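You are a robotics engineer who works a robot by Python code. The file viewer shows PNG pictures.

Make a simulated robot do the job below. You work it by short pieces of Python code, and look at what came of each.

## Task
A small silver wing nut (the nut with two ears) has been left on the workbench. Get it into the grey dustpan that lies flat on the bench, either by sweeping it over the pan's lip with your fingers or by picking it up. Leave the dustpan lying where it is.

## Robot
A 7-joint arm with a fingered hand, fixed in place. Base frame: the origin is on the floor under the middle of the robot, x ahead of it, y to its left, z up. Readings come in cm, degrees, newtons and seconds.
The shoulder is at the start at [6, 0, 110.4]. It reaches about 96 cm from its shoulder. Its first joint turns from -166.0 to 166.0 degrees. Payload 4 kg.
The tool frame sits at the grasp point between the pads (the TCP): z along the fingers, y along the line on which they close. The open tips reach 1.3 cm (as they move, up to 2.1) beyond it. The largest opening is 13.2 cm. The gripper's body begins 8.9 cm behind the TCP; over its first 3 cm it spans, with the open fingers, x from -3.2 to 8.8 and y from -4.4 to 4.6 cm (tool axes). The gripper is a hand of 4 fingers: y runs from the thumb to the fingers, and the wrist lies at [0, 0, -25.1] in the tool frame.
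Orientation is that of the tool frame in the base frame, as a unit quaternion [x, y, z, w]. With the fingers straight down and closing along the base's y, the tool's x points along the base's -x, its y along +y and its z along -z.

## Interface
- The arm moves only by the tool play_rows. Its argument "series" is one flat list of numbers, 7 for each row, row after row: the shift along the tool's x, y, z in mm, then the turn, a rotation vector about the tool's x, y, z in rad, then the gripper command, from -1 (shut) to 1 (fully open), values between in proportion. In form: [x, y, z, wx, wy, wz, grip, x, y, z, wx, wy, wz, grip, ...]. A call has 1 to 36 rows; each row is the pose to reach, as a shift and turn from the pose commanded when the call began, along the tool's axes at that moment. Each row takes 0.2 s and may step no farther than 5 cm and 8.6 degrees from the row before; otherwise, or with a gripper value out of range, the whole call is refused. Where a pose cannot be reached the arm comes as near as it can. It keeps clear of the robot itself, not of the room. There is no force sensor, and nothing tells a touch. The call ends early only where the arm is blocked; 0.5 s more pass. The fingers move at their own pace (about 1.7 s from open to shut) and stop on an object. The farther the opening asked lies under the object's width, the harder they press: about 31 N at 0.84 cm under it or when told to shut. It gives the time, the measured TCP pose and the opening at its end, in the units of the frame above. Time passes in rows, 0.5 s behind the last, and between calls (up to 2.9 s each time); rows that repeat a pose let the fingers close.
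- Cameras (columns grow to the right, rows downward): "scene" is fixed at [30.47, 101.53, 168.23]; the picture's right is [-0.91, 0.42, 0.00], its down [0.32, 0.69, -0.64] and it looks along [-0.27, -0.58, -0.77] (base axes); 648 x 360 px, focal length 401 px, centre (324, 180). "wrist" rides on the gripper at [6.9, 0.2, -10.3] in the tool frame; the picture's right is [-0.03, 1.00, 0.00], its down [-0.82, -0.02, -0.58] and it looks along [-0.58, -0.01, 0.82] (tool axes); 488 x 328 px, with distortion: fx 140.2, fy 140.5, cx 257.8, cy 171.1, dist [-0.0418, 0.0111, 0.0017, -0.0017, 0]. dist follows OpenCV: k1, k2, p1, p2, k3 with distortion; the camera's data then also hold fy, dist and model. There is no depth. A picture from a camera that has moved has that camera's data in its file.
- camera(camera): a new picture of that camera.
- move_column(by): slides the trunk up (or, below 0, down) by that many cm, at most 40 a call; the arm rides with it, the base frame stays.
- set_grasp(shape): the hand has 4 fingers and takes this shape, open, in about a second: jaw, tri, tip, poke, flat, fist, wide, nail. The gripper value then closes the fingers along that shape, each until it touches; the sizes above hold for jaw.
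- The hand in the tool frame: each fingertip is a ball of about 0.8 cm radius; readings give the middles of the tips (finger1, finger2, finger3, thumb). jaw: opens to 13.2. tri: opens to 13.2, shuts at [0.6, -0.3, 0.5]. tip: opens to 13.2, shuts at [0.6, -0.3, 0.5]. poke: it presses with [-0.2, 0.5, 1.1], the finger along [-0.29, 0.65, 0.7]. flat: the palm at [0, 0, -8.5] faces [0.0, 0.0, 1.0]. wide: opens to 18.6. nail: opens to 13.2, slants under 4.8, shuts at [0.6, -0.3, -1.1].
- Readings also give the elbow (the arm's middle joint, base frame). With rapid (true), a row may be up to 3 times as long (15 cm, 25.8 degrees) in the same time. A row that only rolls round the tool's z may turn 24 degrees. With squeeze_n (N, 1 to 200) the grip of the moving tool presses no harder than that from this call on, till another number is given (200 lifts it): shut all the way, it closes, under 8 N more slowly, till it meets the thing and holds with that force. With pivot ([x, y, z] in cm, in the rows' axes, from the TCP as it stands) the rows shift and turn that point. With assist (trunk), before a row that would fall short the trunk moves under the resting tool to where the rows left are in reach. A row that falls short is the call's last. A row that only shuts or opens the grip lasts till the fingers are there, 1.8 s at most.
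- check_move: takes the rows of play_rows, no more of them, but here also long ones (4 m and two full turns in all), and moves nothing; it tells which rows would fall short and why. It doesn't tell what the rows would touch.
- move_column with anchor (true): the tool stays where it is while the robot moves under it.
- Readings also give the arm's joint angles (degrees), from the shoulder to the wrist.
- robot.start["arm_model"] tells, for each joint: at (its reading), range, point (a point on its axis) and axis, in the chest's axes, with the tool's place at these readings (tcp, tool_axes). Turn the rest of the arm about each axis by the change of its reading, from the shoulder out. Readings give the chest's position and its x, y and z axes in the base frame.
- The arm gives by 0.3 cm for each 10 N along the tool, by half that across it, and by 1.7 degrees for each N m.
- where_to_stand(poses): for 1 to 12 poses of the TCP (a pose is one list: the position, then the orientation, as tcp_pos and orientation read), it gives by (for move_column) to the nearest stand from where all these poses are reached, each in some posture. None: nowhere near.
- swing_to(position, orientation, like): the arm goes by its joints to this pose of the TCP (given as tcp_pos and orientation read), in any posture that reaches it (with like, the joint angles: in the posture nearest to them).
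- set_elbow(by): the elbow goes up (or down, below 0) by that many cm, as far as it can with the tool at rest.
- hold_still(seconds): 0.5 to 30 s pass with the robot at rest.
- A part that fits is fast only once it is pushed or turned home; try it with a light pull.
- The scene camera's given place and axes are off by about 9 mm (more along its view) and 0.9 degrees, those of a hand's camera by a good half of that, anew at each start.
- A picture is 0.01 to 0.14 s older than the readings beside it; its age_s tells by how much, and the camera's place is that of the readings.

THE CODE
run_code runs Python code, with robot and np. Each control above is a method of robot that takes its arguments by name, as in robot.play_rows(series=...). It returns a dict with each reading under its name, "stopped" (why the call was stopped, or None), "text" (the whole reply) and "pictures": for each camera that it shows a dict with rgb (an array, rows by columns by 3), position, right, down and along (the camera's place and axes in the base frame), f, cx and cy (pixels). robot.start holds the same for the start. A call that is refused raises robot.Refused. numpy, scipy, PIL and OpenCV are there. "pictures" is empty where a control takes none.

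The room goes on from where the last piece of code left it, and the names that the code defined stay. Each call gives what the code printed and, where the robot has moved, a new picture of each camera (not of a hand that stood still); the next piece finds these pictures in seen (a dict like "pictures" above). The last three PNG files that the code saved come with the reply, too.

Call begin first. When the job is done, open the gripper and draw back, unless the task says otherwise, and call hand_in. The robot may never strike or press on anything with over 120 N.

Request:
begin()

```text
The code runs in /workdir/runs/start0.
time_s: 0.0
tcp_pos: [-15.61, 30.05, 118.41]
orientation: [0.0, 1.0, 0.0, 0.0]
gripper_width: 13.21
shape: jaw
fingertips: [[1.76, 7.38, 0.54], [-1.74, 7.42, 0.52], [-1.86, -7.41, 0.48], [1.87, -7.39, 0.51]]
joint angles: [-24.4, -23.2, 80.1, 102.6, 23.1, 82.3, 10.4]
elbow: [-8.09, -2.5, 144.72]
trunk travel left (down, up): [-54.9, 4.1]
chest position: [-0.0, -0.05, 110.34]
chest axes: [[1.0, -0.0001, 0.0], [0.0001, 1.0, -0.0001], [0.0, 0.0001, 1.0]]
at 0 s; pictures: scene, wrist
```

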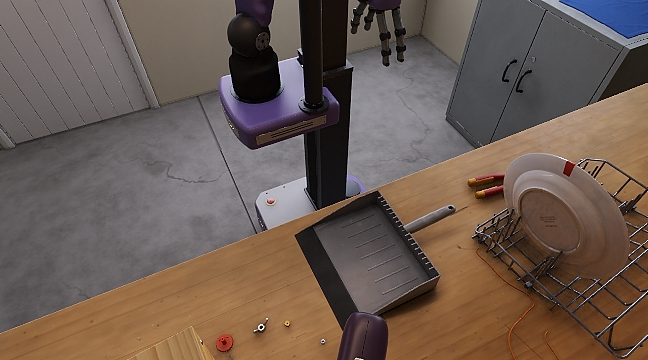

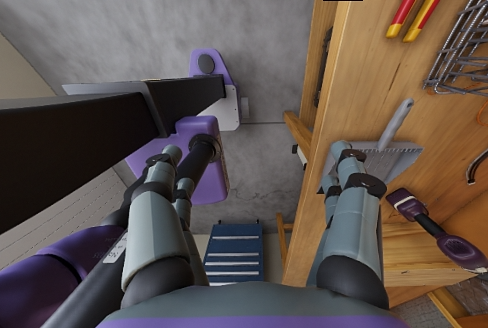

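```python
from PIL import Image
import cv2
s=robot.start
print({k:v for k,v in s.items() if k not in('pictures','text')})
for c,p in s['pictures'].items():
    print(c,{k:v for k,v in p.items() if k!='rgb'})
im=Image.fromarray(s['pictures']['scene']['rgb'])
im.resize((1944,1080),Image.LANCZOS).save('a.png')
im.crop((190,280,370,360)).resize((1440,640),Image.BICUBIC).save('b.png')
Image.fromarray(s['pictures']['wrist']['rgb']).resize((1464,984),Image.LANCZOS).save('c.png')
```

```text
{'stopped': None, 'time_s': 0.0, 'tcp_pos': [-15.61, 30.05, 118.41], 'orientation': [0.0, 1.0, 0.0, 0.0], 'gripper_width': 13.21, 'shape': 'jaw', 'fingertips': [[1.76, 7.38, 0.54], [-1.74, 7.42, 0.52], [-1.86, -7.41, 0.48], [1.87, -7.39, 0.51]], 'joint angles': [-24.4, -23.2, 80.1, 102.6, 23.1, 82.3, 10.4], 'elbow': [-8.09, -2.5, 144.72], 'trunk travel left (down, up)': [-54.9, 4.1], 'chest position': [-0.0, -0.05, 110.34], 'chest axes': [[1.0, -0.0001, 0.0], [0.0001, 1.0, -0.0001], [0.0, 0.0001, 1.0]], 'arm_model': {'at': [-24.42, -23.21, 80.06, 102.61, 23.06, 82.26, 10.36], 'range': [[-164.0, 164.0], [-84.0, 118.0], [-147.0, 147.0], [2.0, 147.0], [-164.0, 164.0], [-115.0, 115.0], [-172.0, 172.0]], 'point': [[6.0, -0.01, -16.54], [6.0, -0.01, 0.02], [2.02, -1.82, 10.21], [-8.25, -2.42, 34.24], [-11.66, 8.08, 36.25], [-15.66, 29.98, 33.23], [-15.66, 29.98, 26.23]], 'axis': [[0.0, 0.0001, -1.0], [-0.4134, 0.9105, 0.0001], [-0.3589, -0.163, 0.919], [-0.8957, -0.217, -0.3882], [-0.178, 0.9748, -0.1342], [-0.9837, -0.1797, -0.0001], [0.0, 0.0004, -1.0]], 'slides': [False, False, False, False, False, False, False], 'tcp': [-15.66, 29.99, 8.1], 'tool_axes': [[-1.0, 0.0001, 0.0], [0.0001, 1.0, 0.0004], [0.0, 0.0004, -1.0]]}}
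scene {'position': array([ 30.47, 101.53, 168.23]), 'right': array([-0.9076,  0.4199,  0.    ]), 'down': array([ 0.3215,  0.6949, -0.6433]), 'along': array([-0.2701, -0.5839, -0.7656]), 'f': 400.6, 'cx': 324.0, 'cy': 180.0, 'age_s': 0.032}
wrist {'position': array([-22.71,  30.06, 128.68]), 'right': array([2.510e-02, 9.997e-01, 5.000e-04]), 'down': array([ 0.8159, -0.0208,  0.5779]), 'along': array([ 0.5777, -0.0141, -0.8161]), 'f': 140.2, 'cx': 257.8, 'cy': 171.1, 'fy': 140.5, 'dist': array([-0.0418,  0.0111,  0.0017, -0.0017,  0.    ]), 'model': 'radial', 'age_s': 0.026}
at 0 s; pictures: a.png, b.png, c.png
```

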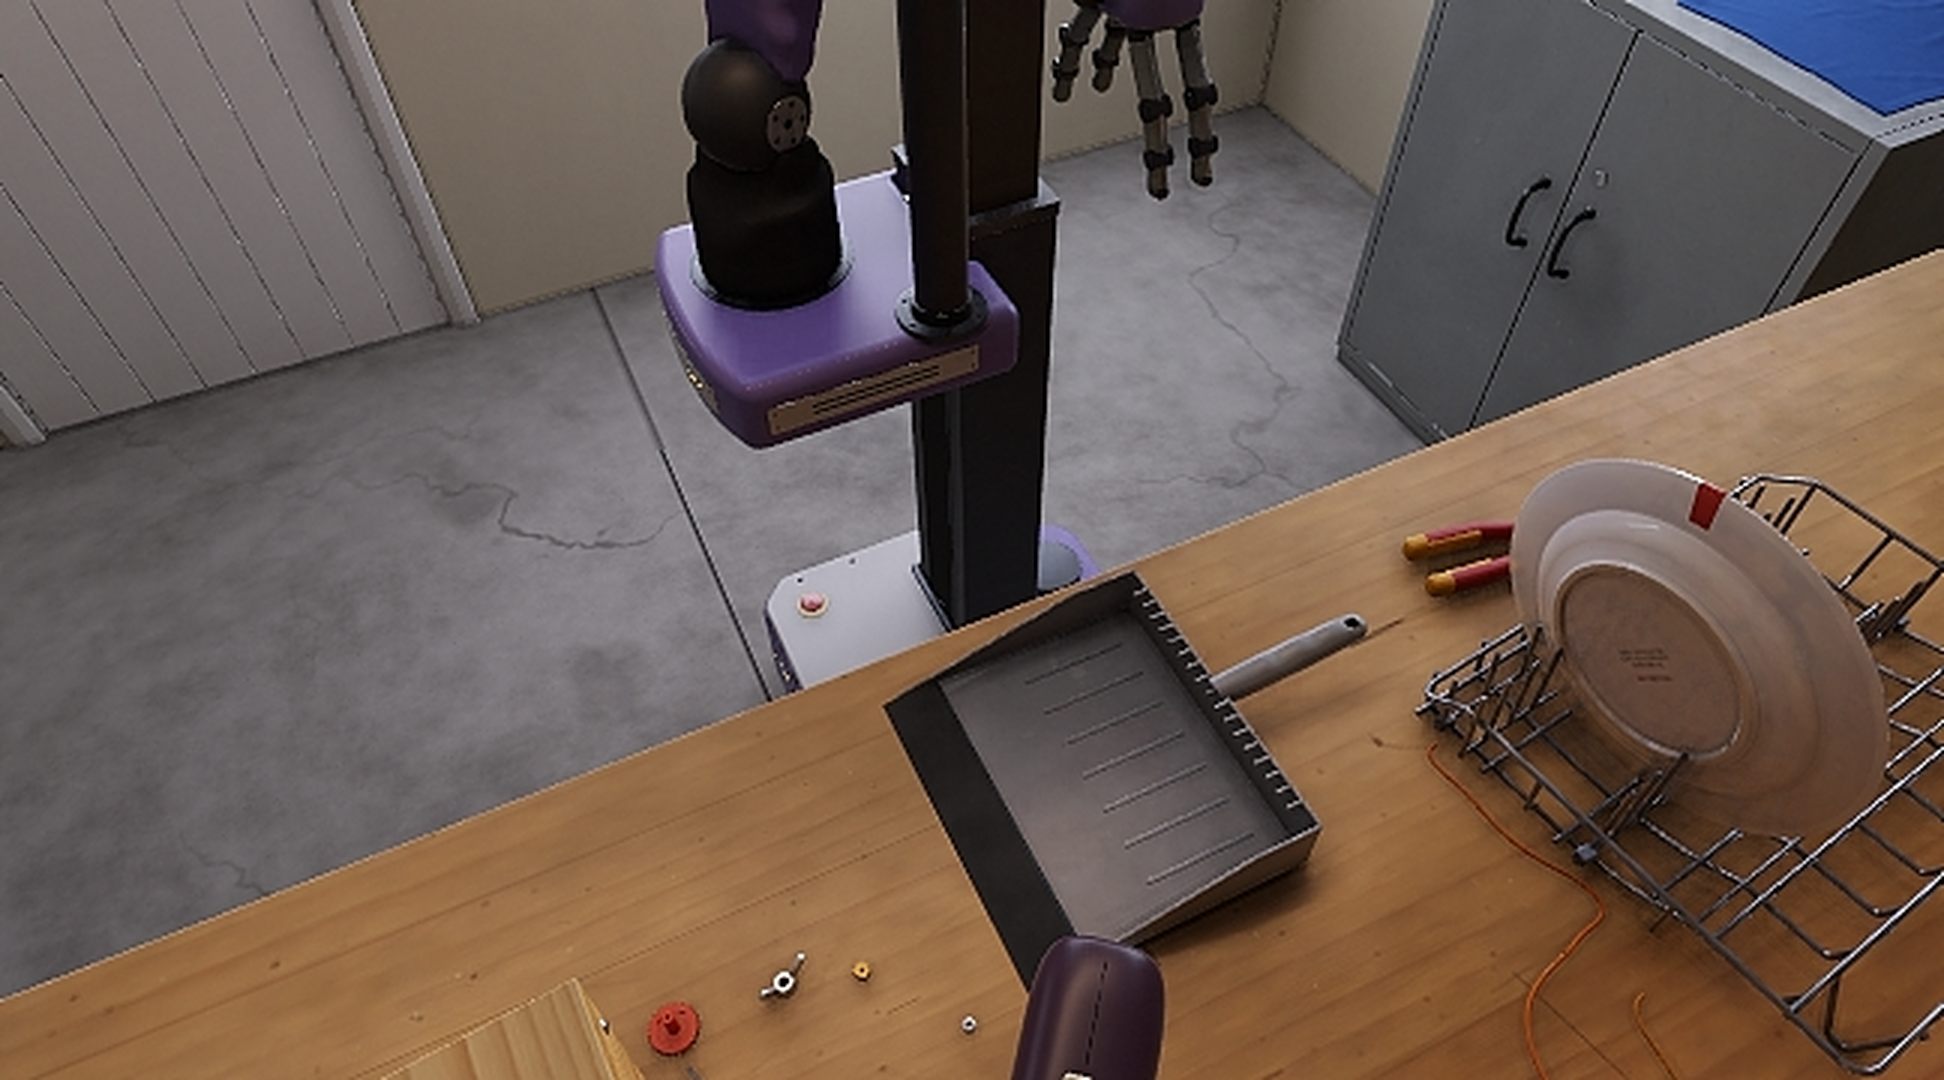

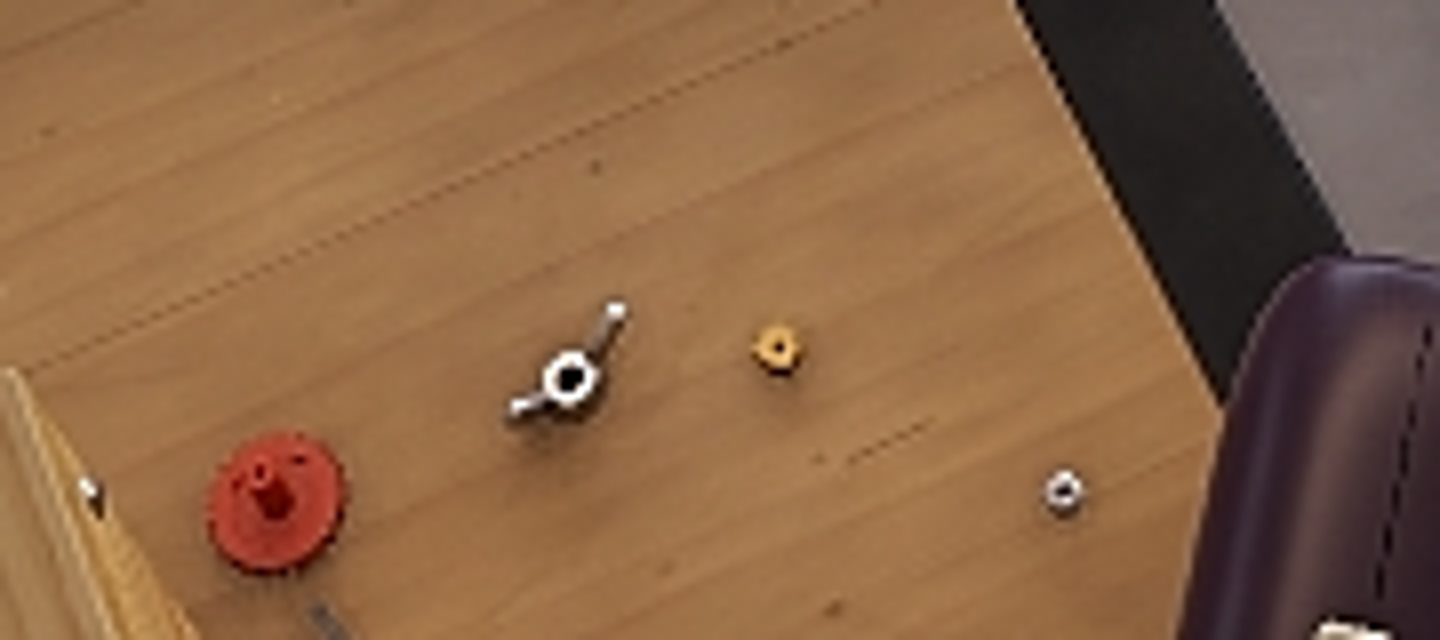

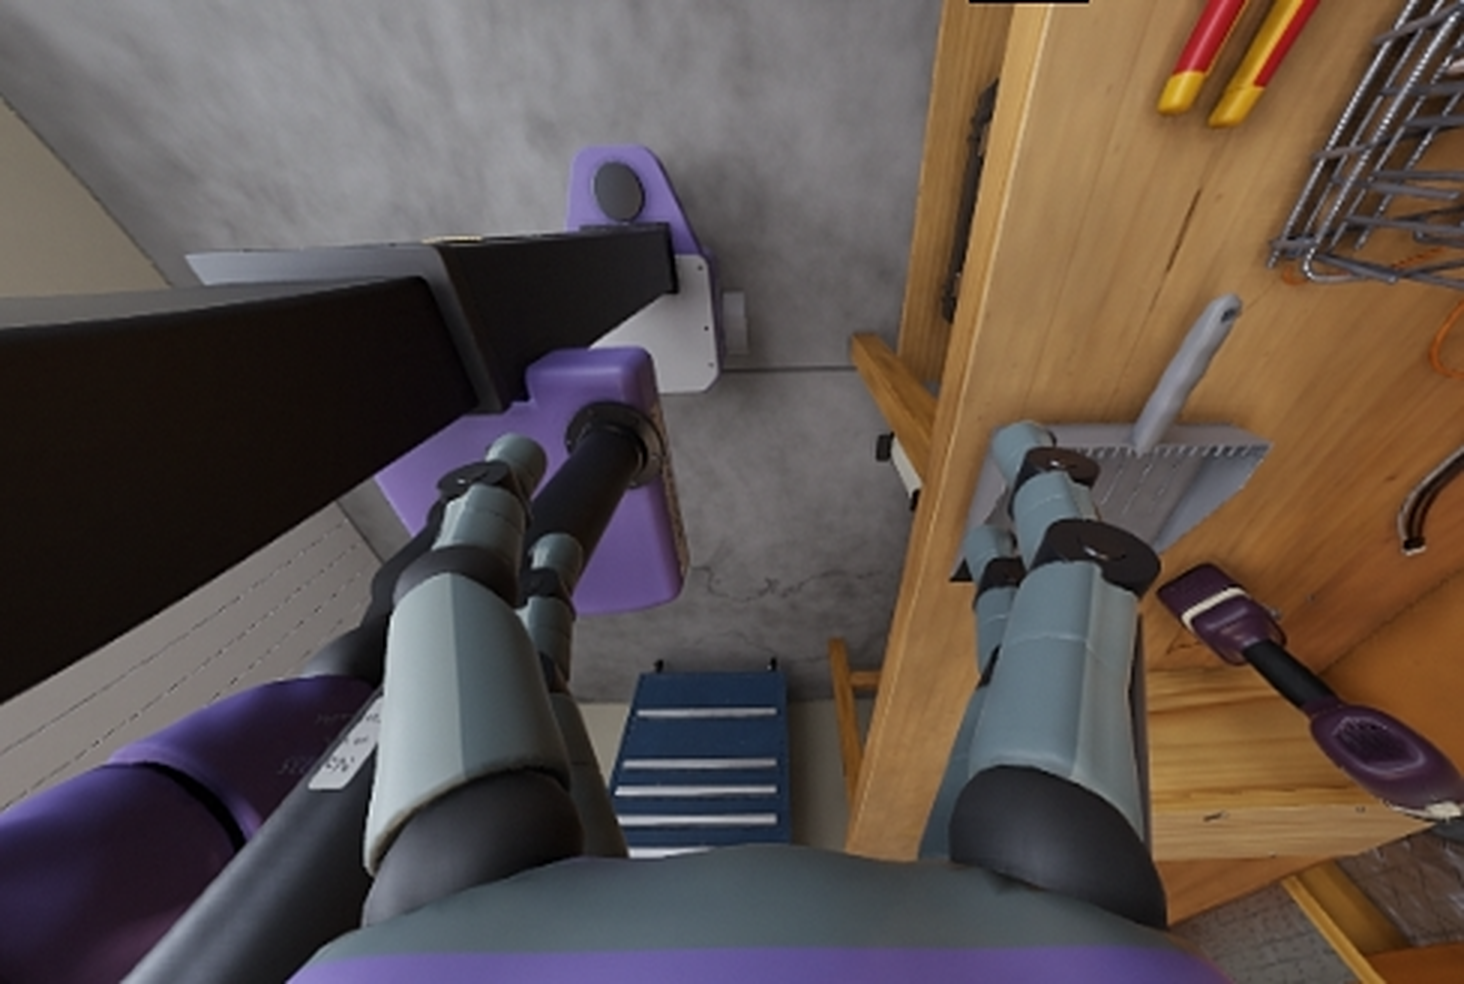

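```python
from scipy.spatial.transform import Rotation as R
def ray(p,u,v):
    if 'dist' in p and p['dist'] is not None:
        K=np.array([[p['f'],0,p['cx']],[0,p['fy'],p['cy']],[0,0,1.]])
        x,y=cv2.undistortPointsIter(np.array([[[u,v]]],float),K,np.array(p['dist']),None,None,(3,100,1e-9))[0,0]
    else:
        x=(u-p['cx'])/p['f'];y=(v-p['cy'])/p['f']
    d=x*np.array(p['right'])+y*np.array(p['down'])+np.array(p['along'])
    return np.array(p['position']),d/np.linalg.norm(d)
def proj(p,X):
    d=np.array(X,float)-p['position']
    c=np.array([d@p['right'],d@p['down'],d@p['along']])
    if 'dist' in p:
        K=np.array([[p['f'],0,p['cx']],[0,p['fy'],p['cy']],[0,0,1.]])
        return cv2.projectPoints(c[None],np.zeros(3),np.zeros(3),K,np.array(p['dist']))[0][0,0]
    return np.array([p['cx']+p['f']*c[0]/c[2],p['cy']+p['f']*c[1]/c[2]])
def tri(rs):
    A=np.zeros((3,3));b=np.zeros(3)
    for o,d in rs:
        M=np.eye(3)-np.outer(d,d);A+=M;b+=M@o
    X=np.linalg.solve(A,b)
    return X,[np.linalg.norm(np.cross(X-o,d)) for o,d in rs]
def onz(p,u,v,z):
    o,d=ray(p,u,v);return o+d*(z-o[2])/d[2]
S0=s['pictures']['scene'];W0=s['pictures']['wrist']
for n,a,b in [('handle hole',(1352,624),(1228,312)),('plier1',(1412,548),(1175,105)),('plier2',(1435,585),(1225,118)),('pan corner',(886,706),(951,579)),('pan back corner',(1320,826),(1272,445)),('rack',(1422,710),(1272,262)),('purple',(1095,940),(1180,572))]:
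    print(n,tri([ray(S0,a[0]/3,a[1]/3),ray(W0,b[0]/3,b[1]/3)]))
for z in (85,90,95): print(z,onz(S0,261.3,327.3,z))
```

```text
handle hole (array([-17.20005694,  64.96099755,  94.97186254]), [np.float64(0.621930210271647), np.float64(0.6219302102716485)])
plier1 (array([-29.59057954,  58.27075443,  90.17416149]), [np.float64(0.6966727117248158), np.float64(0.6966727117247963)])
plier2 (array([-28.86589306,  62.20368529,  90.06840096]), [np.float64(0.71005239574701), np.float64(0.7100523957470205)])
pan corner (array([15.96269775, 52.85496376, 88.88203637]), [np.float64(0.6747759073428635), np.float64(0.6747759073428757)])
pan back corner (array([-5.57994352, 77.23365264, 94.11320101]), [np.float64(0.8091778802582185), np.float64(0.8091778802582253)])
rack (array([-20.16452087,  71.38130425,  90.14070189]), [np.float64(0.7672939096211756), np.float64(0.7672939096211827)])
purple (array([11.3621618, 77.6162997, 93.5239701]), [np.float64(0.5109529887387473), np.float64(0.5109529887387558)])
85 [29.65345308 68.79852587 85.        ]
90 [29.70250672 70.76485256 90.        ]
95 [29.75156036 72.73117926 95.        ]
at 0 s; pictures: none, as the robot has not moved
```

```python
cmd={'p':np.array(s['tcp_pos']),'R':R.from_quat(s['orientation']),'g':1.0}
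last=s
def mkrows(wps,step=3.0,ang=6.0,start=None):
    # wps: list of (p,R,g[,n]) in the base frame
    p0,R0=cmd['p'],cmd['R'];rows=[];pp,RR,gg=p0,R0,cmd['g']
    for w in wps:
        p=np.array(w[0],float) if w[0] is not None else pp
        Rw=w[1] if w[1] is not None else RR
        g=w[2] if w[2] is not None else gg
        rv=(RR.inv()*Rw).as_rotvec()
        n=max(1,int(np.ceil(np.linalg.norm(p-pp)/step-1e-9)),int(np.ceil(np.degrees(np.linalg.norm(rv))/ang-1e-9)))
        if len(w)>3:n=max(n,w[3])
        for i in range(1,n+1):
            t=i/n;q=pp+(p-pp)*t;Q=RR*R.from_rotvec(rv*t)
            rows.append(list(R0.inv().apply(q-p0)*10)+list((R0.inv()*Q).as_rotvec())+[g])
        pp,RR,gg=p,Rw,g
    return rows,(pp,RR,gg)
def show(r):
    print({k:r[k] for k in ('stopped','time_s','tcp_pos','orientation','gripper_width','fingertips','joint angles','elbow') if k in r})
def go(wps,step=3.0,ang=6.0,**kw):
    global last
    rows,(p,Q,g)=mkrows(wps,step,ang)
    r=robot.play_rows(series=[float(x) for row in rows for x in row],**kw)
    cmd.update(p=p,R=Q,g=g);last=r;show(r)
    e=np.array(r['tcp_pos'])-p
    print('err',e.round(2),np.degrees((Q.inv()*R.from_quat(r['orientation'])).as_rotvec()).round(2))
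    if r['stopped']:print(r['text'])
    return r
def chk(wps,step=5.0,ang=8.0):
    rows,_=mkrows(wps,step,ang)
    r=robot.check_move(series=[float(x) for row in rows for x in row]);print(r['text'])
RD=R.from_quat([0,1,0,0])
def Ryaw(a):return R.from_euler('z',a,degrees=True)*RD
chk([([-10,45,120],RD,1),([18,60,120],RD,1)])
for a in (-90,-60,-30,0,30,60,90,150,180):
    print(a,robot.where_to_stand(poses=[[29.7,70.3,z]+list(Ryaw(a).as_quat()) for z in (89,105)]+[[5,64,z]+list(Ryaw(a).as_quat()) for z in (91,105)])['text'])
```

```text
would fall short: row 4, 5, 6, 7, 8, 9, 10, 11 (row 4: the arm would meet the robot's body; short by 2.8 cm and 0.0 degrees; another posture of the arm reaches the last pose; with assist the robot looks for a place from which the rows are in reach)
fingertips at the last pose, as now bent (base frame): [[16.2, 67.3, 119.6], [19.8, 67.3, 119.6], [19.8, 52.5, 119.5], [16.2, 52.5, 119.5]]
-90 by: None
-60 by: None
-30 by: None
0 by: None
30 by: None
60 by: None
90 by: None
150 by: None
180 by: None
at 0 s; pictures: scene, wrist
```

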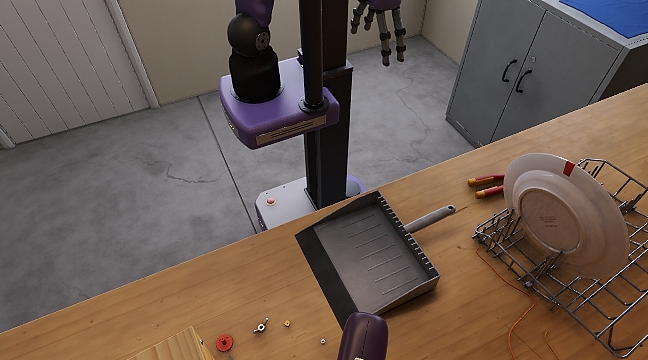

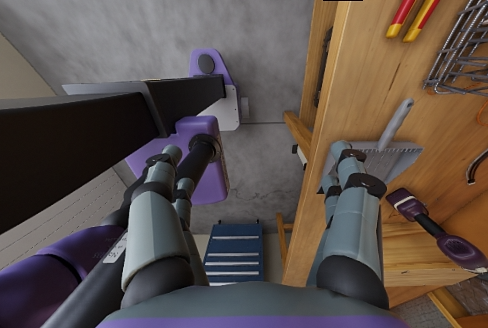

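```python
am=s['arm_model']
def fk(q,chest=(0,-0.05,110.34)):
    Rt=R.from_matrix(np.array(am['tool_axes']).T);p=np.array(am['tcp'],float)
    pts=[np.array(x,float) for x in am['point']]
    for i in range(6,-1,-1):
        ax=np.array(am['axis'][i]);ax=ax/np.linalg.norm(ax);o=np.array(am['point'][i])
        Q=R.from_rotvec(ax*np.radians(q[i]-am['at'][i]))
        p=o+Q.apply(p-o);Rt=Q*Rt
        for j in range(i+1,7):pts[j]=o+Q.apply(pts[j]-o)
    return p+chest,Rt,[x+chest for x in pts]
for q4 in (2,5,10,15,20,25,30,40):
    q=list(am['at']);q[3]=q4;p,Q,pts=fk(q);print(q4,np.linalg.norm(pts[5]-pts[1]))
for n,(u,v) in dict(hub=(261.3,327.3),w1=(254.8,330.7),w2=(267,318.8),brass=(287.2,323.5),small=(323,341.4),gear=(224.5,343)).items():
    print(n,onz(S0,u,v,{'w1':90.3,'w2':90.3}.get(n,89.3)).round(2))
for n,(u,v) in dict(l1=(886,706),l2=(1030,990),i1=(940,680),i2=(1075,935),b1=(1130,610),b2=(1290,840)).items():
    print(n,onz(S0,u/3,v/3,88.7).round(2))
def Rl(yaw,lean,az):
    # tool leans so that its z points toward azimuth az by 'lean' degrees
    a=np.radians(az);ax=np.array([np.sin(a),-np.cos(a),0])
    return R.from_rotvec(ax*np.radians(lean))*Ryaw(yaw)
print(Rl(0,20,70).apply([0,0,1]))
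for yaw,az in ((20,20),(200,20),(20,71),(71,71),(251,71),(110,110),(290,110)):
  for lean in (10,15,20,25,30):
    print(yaw,az,lean,robot.where_to_stand(poses=[[29.7,70.3,z]+list(Rl(yaw,lean,az).as_quat()) for z in (89,95)])['text'])
```

```text
2 70.11623738458589
5 70.25691996055548
10 70.384686826754
15 70.37888306447145
20 70.23951982322171
25 69.9668648416015
30 69.5614419892919
40 68.35566301386548
hub [29.7  70.49 89.3 ]
w1 [31.06 70.98 90.3 ]
w2 [28.14 69.77 90.3 ]
brass [24.8  71.93 89.3 ]
small [19.82 78.04 89.3 ]
gear [37.09 70.38 89.3 ]
l1 [15.51 53.32 88.7 ]
l2 [15.18 77.55 88.7 ]
i1 [10.74 52.88 88.7 ]
i2 [10.75 75.52 88.7 ]
b1 [-6.24 53.18 88.7 ]
b2 [-6.45 75.83 88.7 ]
[ 0.11697778  0.3213938  -0.93969262]
20 20 10 by: None
20 20 15 by: None
20 20 20 by: None
20 20 25 by: None
20 20 30 by: None
200 20 10 by: None
200 20 15 by: None
200 20 20 by: None
200 20 25 by: None
200 20 30 by: None
20 71 10 by: None
20 71 15 by: None
20 71 20 by: 0.0
20 71 25 by: 0.0
20 71 30 by: 0.0
71 71 10 by: None
71 71 15 by: None
71 71 20 by: 0.0
71 71 25 by: 0.0
71 71 30 by: 0.0
251 71 10 by: None
251 71 15 by: None
251 71 20 by: 0.0
251 71 25 by: 0.0
251 71 30 by: 0.0
110 110 10 by: None
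110 110 15 by: None
110 110 20 by: None
110 110 25 by: 0.0
110 110 30 by: 0.0
290 110 10 by: None
290 110 15 by: None
290 110 20 by: None
290 110 25 by: 0.0
290 110 30 by: 0.0
at 0 s; pictures: scene, wrist
```

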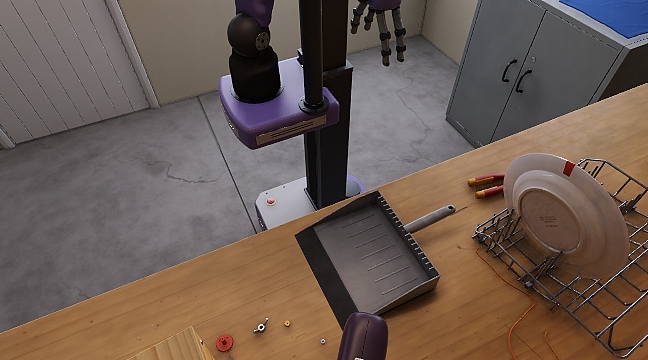

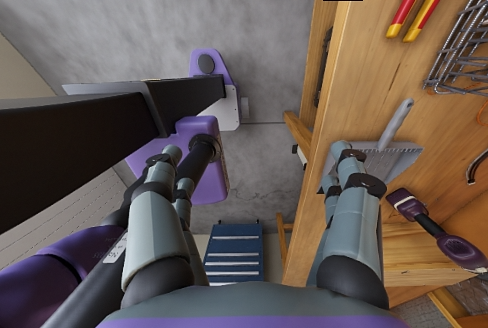

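```python
from scipy.optimize import least_squares
lo=np.array([r[0] for r in am['range']]);hi=np.array([r[1] for r in am['range']])
def ik(p,Q,q0,chest=(0,-0.05,110.34),w=0.003):
    q0=np.array(q0,float)
    def f(q):
        pp,QQ,_=fk(q,chest)
        return np.r_[pp-p,30*(Q.inv()*QQ).as_rotvec(),w*(q-q0)]
    r=least_squares(f,np.clip(q0,lo+1,hi-1),bounds=(lo,hi))
    return r.x.round(1),np.linalg.norm(r.fun[:6]).round(2),fk(r.x,chest)[2][3].round(1)
for yaw in (40,71,220,251):
  for P,lean,az in (([22,55,115],10,71),([27,63,103],15,71),([29.7,70.3,89.5],24,45),([4,62,92],10,90)):
    for q7 in (0,) if yaw<100 else (150,-150):
        print(yaw,P,ik(np.array(P),Rl(yaw,lean,az),[-70,50,0,50,0,70,q7]))
```

```text
40 [22, 55, 115] (array([-65.7,  26.8,  12.8,  73.6,  -7.2,  70.3, -51.4]), np.float64(0.0), array([ 13.4,  18.5, 141.7]))
40 [27, 63, 103] (array([-64.1,  43. ,  13.9,  67.9, -12.1,  55.4, -51.3]), np.float64(0.0), array([ 17.4,  25.4, 134.9]))
40 [29.7, 70.3, 89.5] (array([-73.7,  61.7,   3.7,  56.3, -22.2,  43. , -41.3]), np.float64(0.0), array([ 15.4,  32.9, 124.6]))
40 [4, 62, 92] (array([-83. ,  46.4,  14.6,  81.2, -15.7,  44.2, -27.3]), np.float64(0.0), array([  8.6,  29.1, 133.2]))
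71 [22, 55, 115] (array([-61.5,  27.4,  19.5,  73.6, -10.7,  70.6, -80.1]), np.float64(0.0), array([ 14.5,  18.2, 141.5]))
71 [27, 63, 103] (array([-60.4,  43.7,  20.8,  67.9, -18.1,  56.2, -78.9]), np.float64(0.0), array([ 18.7,  25. , 134.6]))
71 [29.7, 70.3, 89.5] (array([-71.2,  61.9,   9.5,  56.3, -29.1,  44.1, -69. ]), np.float64(0.0), array([ 16.5,  32.7, 124.5]))
71 [4, 62, 92] (array([-78.5,  47.5,  22.1,  81.2, -23.5,  45.5, -53.2]), np.float64(0.0), array([ 10.5,  29.2, 132.8]))
220 [22, 55, 115] (array([-69.7,  26.5,   6.6,  73.6,  -4. ,  70.1, 126.4]), np.float64(0.0), array([ 12.5,  18.7, 141.8]))
220 [22, 55, 115] (array([ -36.5,   77.6,  121.8,   90.4,  -89.4,  115. , -172. ]), np.float64(7.7), array([ 32.8,  23.7, 120.2]))
220 [27, 63, 103] (array([-67.8,  42.5,   7. ,  67.9,  -6.2,  55. , 125.2]), np.float64(0.0), array([ 16. ,  25.8, 135.1]))
220 [27, 63, 103] (array([ -32. ,   66.4,   86. ,   92.6,  -90. ,   74.5, -172. ]), np.float64(9.46), array([ 32.8,  21.1, 124.9]))
220 [29.7, 70.3, 89.5] (array([-76.5,  61.7,  -2.5,  56.3, -14.7,  42.1, 134.9]), np.float64(0.0), array([ 14.2,  33.3, 124.6]))
220 [29.7, 70.3, 89.5] (array([ -52. ,   63.7,   46.1,   79. ,  -89.9,   48.2, -172. ]), np.float64(6.68), array([ 25. ,  28.6, 124.4]))
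220 [4, 62, 92] (array([-87.7,  45.8,   6.9,  81.2,  -7.7,  43.5, 147.2]), np.float64(0.0), array([  6.7,  29. , 133.5]))
220 [4, 62, 92] (array([ -53.1,   81.4,   89.4,   83.4,  -89.6,   83.3, -172. ]), np.float64(0.88), array([ 24.9,  31.4, 115.9]))
251 [22, 55, 115] (array([-65.6,  26.8,  13. ,  73.6,  -7.3,  70.3,  97.7]), np.float64(0.0), array([ 13.5,  18.5, 141.7]))
251 [22, 55, 115] (array([ -36. ,   78. ,  122. ,  108.1,  -87.2,  115. , -172. ]), np.float64(18.79), array([ 33. ,  23.5, 120. ]))
251 [27, 63, 103] (array([-64. ,  43. ,  14.1,  67.9, -12.3,  55.4,  97.8]), np.float64(0.0), array([ 17.4,  25.4, 134.9]))
251 [27, 63, 103] (array([ -99.8,   54.5,  -59. ,   67.9, -128.1,  -66.7, -116.9]), np.float64(0.01), array([  3.9,  31.2, 130.3]))
251 [29.7, 70.3, 89.5] (array([-73.6,  61.7,   3.9,  56.3, -22.5,  43. , 107.8]), np.float64(0.0), array([ 15.4,  32.9, 124.6]))
251 [29.7, 70.3, 89.5] (array([ -99.4,   76.2,  -65.3,   56.4, -117.5,  -54.2, -111.5]), np.float64(0.01), array([  3.5,  36.3, 117.7]))
251 [4, 62, 92] (array([-82.9,  46.5,  14.8,  81.2, -16. ,  44.3, 121.9]), np.float64(0.0), array([  8.7,  29.1, 133.2]))
251 [4, 62, 92] (array([ -55.2,   58.9,   62.9,  104.8,  -90. ,   52.6, -172. ]), np.float64(9.9), array([ 21.8,  28.5, 128. ]))
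at 0 s; pictures: none, as the robot has not moved
```

```python
def swing(p,Q,like):
    global last
    r=robot.swing_to(position=[float(x) for x in p],orientation=[float(x) for x in Q.as_quat()],like=[float(x) for x in like])
    cmd.update(p=np.array(p,float),R=Q);last=r;show(r);print(r['text'][:300]);return r
P=np.array([20,52,119.]);Q=Rl(60,5,71)
q,_,_=ik(P,Q,[-70,30,0,70,0,70,-60]);print(q)
r=swing(P,Q,q)
```

```text
[-72.2  24.1   4.5  69.9  -2.3  81.1 -73.5]
Traceback (most recent call last):
  File "code6", line 8, in <module>
    r=swing(P,Q,q)
  File "code6", line 4, in swing
    r=robot.swing_to(position=[float(x) for x in p],orientation=[float(x) for x in Q.as_quat()],like=[float(x) for x in like])
Refused: it found no way there; nothing moved
at 0 s; pictures: scene, wrist
```

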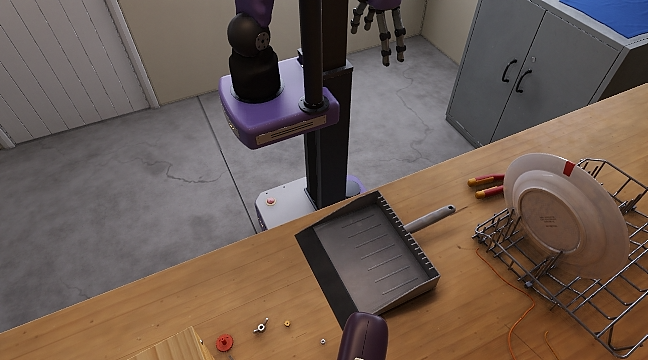

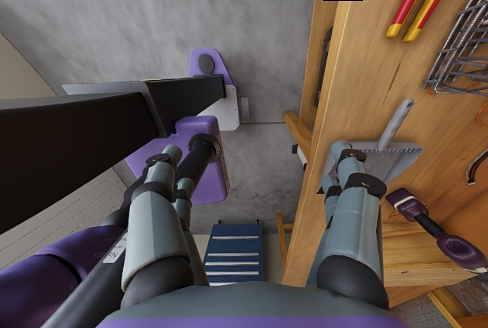

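```python
print(tri([ray(S0,941/3,312/3),ray(W0,615/3,442/3)]))
for name,w in dict(
 a=[([-15,45,120],RD,1)],
 b=[([-15,45,120],RD,1),([0,50,120],RD,1)],
 c=[([0,35,120],RD,1),([20,40,120],RD,1)],
 d=[([-15,35,130],RD,1),([0,38,130],RD,1),([20,40,130],RD,1)],
 e=[([-15,32,140],RD,1),([0,35,140],RD,1),([25,35,140],RD,1)],
 f=[([-15,30,118],RD,1),([0,30,118],RD,1),([25,30,118],RD,1)],
).items():
    print(name);chk(w)
```

```text
(array([-5.8561806 , 14.88004735, 92.00312514]), [np.float64(0.4626301948013559), np.float64(0.4626301948013589)])
a
would fall short: row 4 (row 4: the arm would meet the robot's body; short by 3.6 cm and 0.0 degrees; another posture of the arm reaches the last pose; with assist the robot looks for a place from which the rows are in reach)
fingertips at the last pose, as now bent (base frame): [[-16.8, 52.3, 119.5], [-13.2, 52.3, 119.5], [-13.2, 37.5, 119.5], [-16.8, 37.5, 119.5]]
b
would fall short: row 4, 5, 6, 7, 8 (row 4: the arm would meet the robot's body; short by 3.6 cm and 0.0 degrees; another posture of the arm reaches the last pose; with assist the robot looks for a place from which the rows are in reach)
fingertips at the last pose, as now bent (base frame): [[-1.8, 57.3, 119.6], [1.8, 57.3, 119.6], [1.8, 42.5, 119.5], [-1.8, 42.5, 119.5]]
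c
would fall short: row 2, 3, 4, 5, 6, 7, 8, 9 (row 2: the arm would meet the robot's body; short by 4.1 cm and 0.0 degrees; another posture of the arm reaches the last pose; with assist the robot looks for a place from which the rows are in reach)
fingertips at the last pose, as now bent (base frame): [[18.2, 47.3, 119.5], [21.8, 47.3, 119.5], [21.7, 32.5, 119.5], [18.1, 32.5, 119.5]]
d
would fall short: row 4, 5, 6, 7, 8, 9, 10, 11, 12 (row 4: the arm would meet the robot's body; short by 1.8 cm and 0.0 degrees; another posture of the arm reaches the last pose; with assist the robot looks for a place from which the rows are in reach)
fingertips at the last pose, as now bent (base frame): [[18.2, 47.3, 129.5], [21.8, 47.3, 129.5], [21.8, 32.5, 129.5], [18.2, 32.5, 129.5]]
e
would fall short: row 3, 4, 5, 6, 7, 8, 9, 10, 11, 12, 13, 14 (row 3: the arm would meet the robot's body; short by 2.7 cm and 0.0 degrees; no clear posture reaches the last pose from here; it does with the tool turned by [15.0, 0.0, 0.0] degrees about the base axes; with assist the robot looks for a place from which the rows are in reach)
fingertips at the last pose, as now bent (base frame): [[23.2, 42.3, 139.5], [26.8, 42.3, 139.5], [26.7, 27.5, 139.5], [23.1, 27.5, 139.5]]
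f
would fall short: row 2, 3, 4, 5, 6, 7, 8, 9 (row 2: the arm would meet the robot's body; short by 0.9 cm and 0.0 degrees; another posture of the arm reaches the last pose; with assist the robot looks for a place from which the rows are in reach)
fingertips at the last pose, as now bent (base frame): [[23.2, 37.3, 117.5], [26.8, 37.3, 117.5], [26.7, 22.5, 117.5], [23.1, 22.5, 117.5]]
at 0 s; pictures: scene, wrist
```

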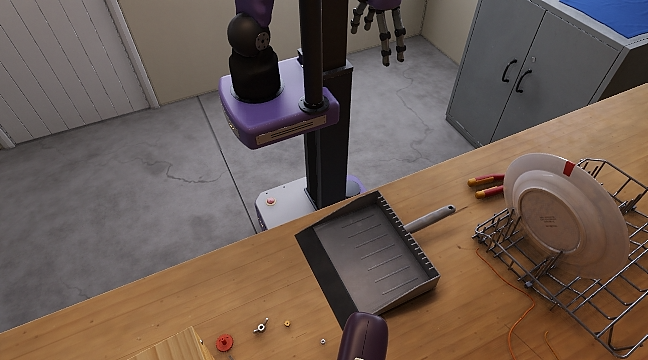

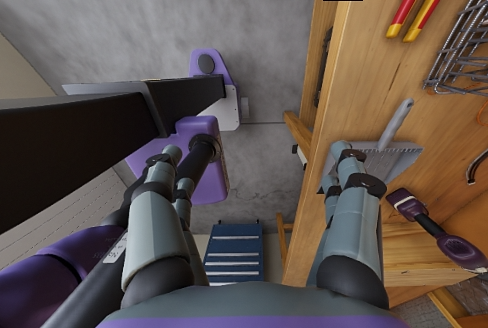

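```python
def Wp(w,Q):return np.array(w,float)+Q.apply([0,0,25.1])
def chkL(wps):
    p0,R0=cmd['p'],cmd['R'];rows=[]
    for p,Q in wps: rows+=list(R0.inv().apply(np.array(p)-p0)*10)+list((R0.inv()*Q).as_rotvec())+[cmd['g']]
    try:
        r=robot.check_move(series=[float(x) for x in rows]);return r['text'].split('\n')[0]
    except robot.Refused as e:return 'REF '+str(e)
H=Rl(0,90,90);H2=Rl(0,135,90);H1=Rl(0,45,90)
for Q,nm in ((H,'hor'),(H2,'up45')):
  for wy,wz in ((25,155),(25,165),(20,170),(14,174),(8,175)):
    w=[(Wp([-15.7,30,143.5],H1),H1),(Wp([-15.7,28,148],H),H),(Wp([-16,wy,wz],Q),Q),(Wp([-10,wy,wz],Q),Q),(Wp([-3,wy,wz],Q),Q),(Wp([8,wy,wz],Q),Q)]
    print(nm,wy,wz,chkL(w))
```

```text
hor 25 155 would fall short: row 3, 4, 5, 6 (row 3: the arm would meet the robot's body; short by 1.3 cm and 0.0 degrees; another posture of the arm reaches the last pose; with assist the robot looks for a place from which the rows are in reach)
hor 25 165 would fall short: row 3, 4, 5, 6 (row 3: the arm would meet the robot's body; short by 11.1 cm and 0.0 degrees; no clear posture reaches the last pose from here; it does with the tool turned by [0.0, 0.0, 30.0] degrees about the base axes; with assist the robot looks for a place from which the rows are in reach)
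hor 20 170 would fall short: row 3, 4, 5, 6 (row 3: the arm would meet the robot's body; short by 17.3 cm and 0.0 degrees; no clear posture reaches the last pose from here; with assist the robot looks for a place from which the rows are in reach)
hor 14 174 would fall short: row 3, 4, 5, 6 (row 3: the arm would meet the robot's body; short by 23.3 cm and 0.0 degrees; no clear posture reaches the last pose from here; with assist the robot looks for a place from which the rows are in reach)
hor 8 175 would fall short: row 3, 4, 5, 6 (row 3: the arm would meet the robot's body; short by 26.9 cm and 0.0 degrees; no clear posture reaches the last pose from here; with assist the robot looks for a place from which the rows are in reach)
up45 25 155 would fall short: row 3, 4, 5, 6 (row 3: the arm would meet the robot's body; short by 11.9 cm and 20.0 degrees; no clear posture reaches the last pose from here; it does with the tool turned by [15.0, 0.0, 0.0] degrees about the base axes; with assist the robot looks for a place from which the rows are in reach)
up45 25 165 would fall short: row 3, 4, 5, 6 (row 3: the arm would meet the robot's body; short by 23.2 cm and 29.0 degrees; no clear posture reaches the last pose from here; it does with the tool turned by [0.0, -21.0, 21.0] degrees about the base axes; with assist the robot looks for a place from which the rows are in reach)
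up45 20 170 would fall short: row 3, 4, 5, 6 (row 3: the arm would meet the robot's body; short by 31.1 cm and 33.0 degrees; no clear posture reaches the last pose from here; it does with the tool turned by [21.0, -15.0, 15.0] degrees about the base axes; with assist the robot looks for a place from which the rows are in reach)
up45 14 174 would fall short: row 3, 4, 5, 6 (row 3: the arm would meet the robot's body; short by 38.0 cm and 36.0 degrees; no clear posture reaches the last pose from here; with assist the robot looks for a place from which the rows are in reach)
up45 8 175 would fall short: row 3, 4, 5, 6 (row 3: the arm would meet the robot's body; short by 41.7 cm and 36.0 degrees; the last pose is in reach with the trunk moved by -5.0 cm; with assist the robot looks for a place from which the rows are in reach)
at 0 s; pictures: scene, wrist
```

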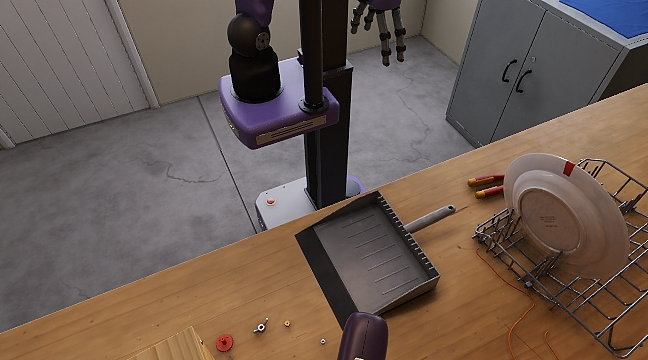

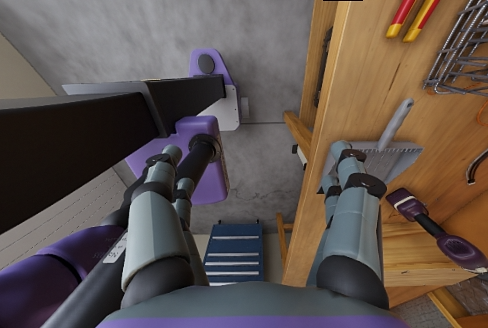

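```python
print('sleeve corner',tri([ray(S0,1057/3,205/3),ray(W0,440/3,245/3)]))
print('wall',onz(S0,200,96,0),onz(S0,421,35,0),'cab',onz(S0,446,118,0),onz(S0,478,147,0))
path=[am['at'],[-45,-30,90,90,20,70,10],[-70,-40,70,60,10,50,0],[-90,-42,0,45,0,40,-20],[-90,-30,-70,60,0,50,-40],[-60,-5,-45,85,0,80,-60],[-45,15,-10,80,0,82,-60],[-72.2,24.1,4.5,69.9,-2.3,81.1,-73.5]]
def clear(q):
    p,Q,pts=fk(q)
    segs=[(pts[1],pts[3]),(pts[3],pts[5]),(pts[5],p)]
    P=np.vstack([np.linspace(a,b,12) for a,b in segs])
    dm=np.hypot(P[:,0]+5.9,P[:,1]-14.9).min()
    dh=np.linalg.norm(P-[-4,15,168],axis=1).min()
    return p.round(0),pts[3].round(0),pts[5].round(0),round(dm,1),round(dh,1)
for a,b in zip(path[:-1],path[1:]):
    for t in (0,.33,.66):
        print(clear(np.array(a)*(1-t)+np.array(b)*t))
    print()
```

```text
sleeve corner (array([-22.41735898,   7.49620535,  94.96044827]), [np.float64(0.43737173526406925), np.float64(0.4373717352640552)])
wall [  15.37852773 -127.74819154    0.        ] [-160.96298708 -130.17001772    0.        ] cab [-120.13560368  -40.81846445    0.        ] [-121.91439428  -11.72168542    0.        ]
(array([-16.,  30., 118.]), array([ -8.,  -2., 145.]), array([-16.,  30., 144.]), np.float64(6.3), np.float64(25.2))
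(array([-23.,  29., 120.]), array([ -9.,  -5., 144.]), array([-23.,  25., 145.]), np.float64(11.2), np.float64(27.1))
(array([-30.,  26., 121.]), array([-10.,  -8., 143.]), array([-29.,  19., 145.]), np.float64(16.3), np.float64(29.8))

(array([-38.,  21., 122.]), array([-10., -10., 142.]), array([-34.,  12., 146.]), np.float64(19.0), np.float64(33.3))
(array([-44.,  18., 133.]), array([ -9., -14., 141.]), array([-36.,   3., 151.]), np.float64(19.1), np.float64(34.6))
(array([-48.,  11., 145.]), array([ -7., -17., 141.]), array([-34.,  -6., 156.]), np.float64(19.1), np.float64(36.9))

(array([-49.,  -1., 157.]), array([ -5., -20., 139.]), array([-31., -17., 161.]), np.float64(19.1), np.float64(40.4))
(array([-35.,   1., 174.]), array([ -2., -21., 140.]), array([-20., -18., 168.]), np.float64(19.1), np.float64(33.4))
(array([-16.,  -1., 186.]), array([  2., -22., 140.]), array([ -7., -21., 172.]), np.float64(19.1), np.float64(27.3))

(array([  6.,  -7., 192.]), array([  6., -22., 140.]), array([  6., -24., 174.]), np.float64(19.1), np.float64(33.8))
(array([ 26.,   1., 187.]), array([  7., -20., 142.]), array([ 16., -18., 174.]), np.float64(19.1), np.float64(36.9))
(array([ 44.,   0., 176.]), array([  9., -19., 142.]), array([ 27., -17., 170.]), np.float64(19.1), np.float64(40.9))

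(array([ 57.,  -8., 161.]), array([ 10., -17., 143.]), array([ 35., -19., 165.]), np.float64(19.1), np.float64(42.9))
(array([ 53.,   1., 154.]), array([  7., -13., 145.]), array([ 34., -10., 165.]), np.float64(19.1), np.float64(36.8))
(array([ 50.,   7., 144.]), array([  7.,  -7., 147.]), array([ 36.,  -1., 162.]), np.float64(19.1), np.float64(32.2))

(array([ 46.,   9., 132.]), array([  8.,  -2., 147.]), array([ 39.,   6., 156.]), np.float64(19.1), np.float64(29.2))
(array([ 46.,  16., 130.]), array([ 10.,   2., 147.]), array([ 40.,  14., 154.]), np.float64(19.1), np.float64(28.2))
(array([ 46.,  22., 126.]), array([ 13.,   6., 146.]), array([ 42.,  22., 151.]), np.float64(19.1), np.float64(28.8))

(array([ 45.,  28., 121.]), array([ 16.,   9., 145.]), array([ 43.,  28., 146.]), np.float64(19.1), np.float64(30.9))
(array([ 39.,  37., 120.]), array([ 15.,  12., 144.]), array([ 37.,  37., 145.]), np.float64(18.5), np.float64(30.6))
(array([ 30.,  46., 120.]), array([ 14.,  15., 144.]), array([ 29.,  44., 145.]), np.float64(17.4), np.float64(30.2))
at 0 s; pictures: none, as the robot has not moved
```

```python
def swq(q):
    p,Q,_=fk(q,last['chest position']);return swing(p,Q,q)
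for q in path[1:4]:
    r=swq(q)
    if r['stopped'] or np.abs(np.array(r['joint angles'])-q).max()>25:print('differs');break
```

```text
{'stopped': None, 'time_s': 1.4, 'tcp_pos': [-37.62, 20.56, 122.39], 'orientation': [-0.31, 0.931, 0.193, -0.003], 'gripper_width': 13.21, 'fingertips': [[1.76, 7.38, 0.54], [-1.74, 7.42, 0.52], [-1.86, -7.41, 0.48], [1.87, -7.39, 0.51]], 'joint angles': [-45.1, -30.8, 89.2, 89.9, 21.0, 70.4, 9.3], 'elbow': [-10.13, -10.55, 141.88]}
time_s: 1.4
tcp_pos: [-37.62, 20.56, 122.39]
orientation: [-0.31, 0.931, 0.193, -0.003]
gripper_width: 13.21
shape: jaw
fingertips: [[1.76, 7.38, 0.54], [-1.74, 7.42, 0.52], [-1.86, -7.41, 0.48], [1.87, -7.39, 0.51]]
joint angles: [-45.1, -30.8, 89.2, 89.9, 21.0, 70.4, 9.3]
elbow: [-10.13, -10.55, 1
{'stopped': None, 'time_s': 2.9, 'tcp_pos': [-49.41, -0.42, 157.39], 'orientation': [-0.475, 0.581, 0.652, -0.105], 'gripper_width': 13.21, 'fingertips': [[1.76, 7.38, 0.54], [-1.74, 7.42, 0.52], [-1.86, -7.41, 0.48], [1.87, -7.39, 0.51]], 'joint angles': [-69.8, -39.9, 70.3, 59.6, 9.6, 50.3, 0.3], 'elbow': [-5.42, -20.1, 139.62]}
time_s: 2.9
tcp_pos: [-49.41, -0.42, 157.39]
orientation: [-0.475, 0.581, 0.652, -0.105]
gripper_width: 13.21
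shape: jaw
fingertips: [[1.76, 7.38, 0.54], [-1.74, 7.42, 0.52], [-1.86, -7.41, 0.48], [1.87, -7.39, 0.51]]
joint angles: [-69.8, -39.9, 70.3, 59.6, 9.6, 50.3, 0.3]
elbow: [-5.42, -20.1, 139
{'stopped': None, 'time_s': 5.6, 'tcp_pos': [6.06, -6.9, 191.84], 'orientation': [-0.065, 0.363, 0.916, 0.161], 'gripper_width': 13.21, 'fingertips': [[1.76, 7.38, 0.54], [-1.74, 7.42, 0.52], [-1.86, -7.41, 0.48], [1.87, -7.39, 0.51]], 'joint angles': [-90.6, -41.8, 0.4, 44.3, -1.1, 40.7, -19.5], 'elbow': [6.17, -22.02, 140.47]}
time_s: 5.6
tcp_pos: [6.06, -6.9, 191.84]
orientation: [-0.065, 0.363, 0.916, 0.161]
gripper_width: 13.21
shape: jaw
fingertips: [[1.76, 7.38, 0.54], [-1.74, 7.42, 0.52], [-1.86, -7.41, 0.48], [1.87, -7.39, 0.51]]
joint angles: [-90.6, -41.8, 0.4, 44.3, -1.1, 40.7, -19.5]
elbow: [6.17, -22.02, 140.4
at 6 s; pictures: scene, wrist
```

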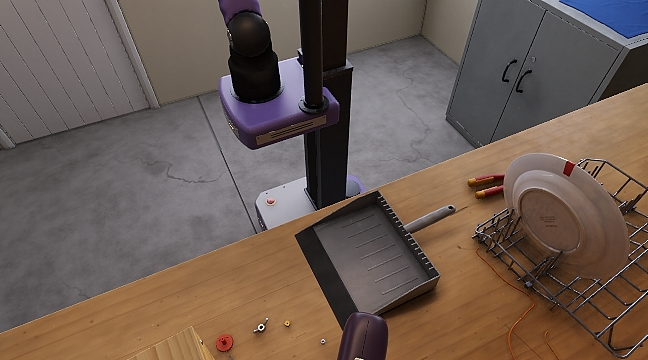

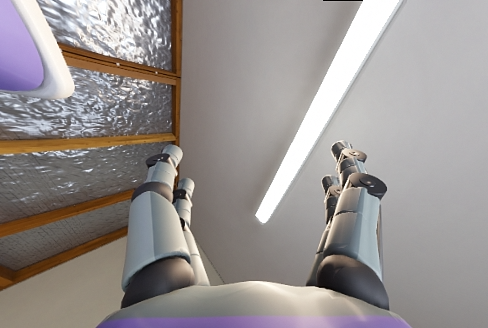

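```python
Wsky=seen['wrist']
def swing(p,Q,like):
    global last
    r=robot.swing_to(position=[float(x) for x in p],orientation=[float(x) for x in Q.as_quat()],like=[float(x) for x in like])
    cmd.update(p=np.array(p,float),R=Q);last=r;show(r);return r
for q in path[4:7]:
    r=swq(q)
    if r['stopped'] or np.abs(np.array(r['joint angles'])-q).max()>25:print('differs');break
```

```text
{'stopped': None, 'time_s': 8.3, 'tcp_pos': [56.92, -8.09, 161.18], 'orientation': [0.326, 0.678, 0.522, 0.401], 'gripper_width': 13.21, 'fingertips': [[1.76, 7.38, 0.54], [-1.74, 7.42, 0.52], [-1.86, -7.41, 0.48], [1.87, -7.39, 0.51]], 'joint angles': [-89.7, -30.5, -69.1, 60.8, -1.0, 49.3, -39.6], 'elbow': [9.25, -17.86, 143.0]}
{'stopped': None, 'time_s': 10.1, 'tcp_pos': [46.5, 9.44, 132.09], 'orientation': [0.131, 0.978, 0.089, 0.137], 'gripper_width': 13.21, 'fingertips': [[1.76, 7.38, 0.54], [-1.74, 7.42, 0.52], [-1.86, -7.41, 0.48], [1.87, -7.39, 0.51]], 'joint angles': [-58.3, -4.9, -43.5, 85.3, 0.1, 79.8, -60.4], 'elbow': [7.97, -1.56, 147.59]}
{'stopped': None, 'time_s': 11.7, 'tcp_pos': [44.71, 27.92, 121.0], 'orientation': [-0.047, 0.998, -0.006, 0.036], 'gripper_width': 13.21, 'fingertips': [[1.76, 7.38, 0.54], [-1.74, 7.42, 0.52], [-1.86, -7.41, 0.48], [1.87, -7.39, 0.51]], 'joint angles': [-45.4, 15.1, -10.4, 80.0, -0.1, 82.1, -60.0], 'elbow': [15.86, 8.87, 145.09]}
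at 12 s; pictures: scene, wrist
```

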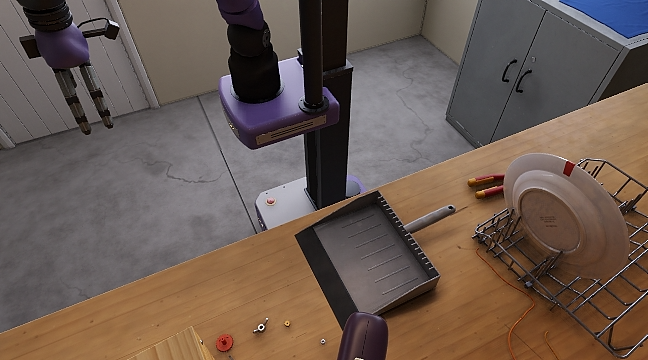

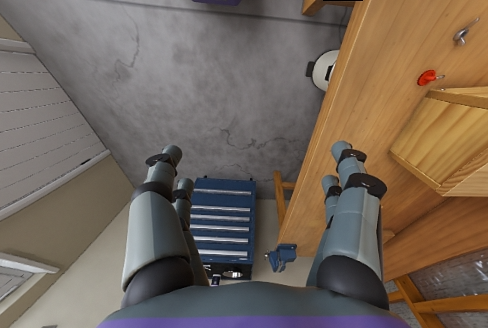

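```python
views=[('w',W0),('w',seen['wrist'])];Sviews=[(last,seen['scene'])]
P=np.array([24,53,117.]);Q=Rl(70,0,71)
q,e,_=ik(P,Q,[-66,30,0,70,0,80,-70]);print(q,e)
r=swing(P,Q,q)
def big(name='w.png',k=3,box=None,p=None):
    p=p or robot.camera(camera='wrist')['pictures']['wrist']
    im=Image.fromarray(p['rgb'])
    if box:im=im.crop(box)
    im.resize((im.width*k,im.height*k),Image.BICUBIC).save(name);return p
V1=big()
```

```text
[-68.5  32.3   5.2  60.   -2.8  87.9 -87.1] 0.0
{'stopped': None, 'time_s': 13.3, 'tcp_pos': [23.89, 53.1, 116.96], 'orientation': [-0.574, 0.819, -0.002, 0.0], 'gripper_width': 13.21, 'fingertips': [[1.76, 7.38, 0.54], [-1.74, 7.42, 0.52], [-1.86, -7.41, 0.48], [1.87, -7.39, 0.51]], 'joint angles': [-68.0, 32.3, 6.1, 60.0, -3.4, 88.0, -86.8], 'elbow': [14.19, 21.35, 139.55]}
at 13 s; pictures: scene, wrist, w.png
```

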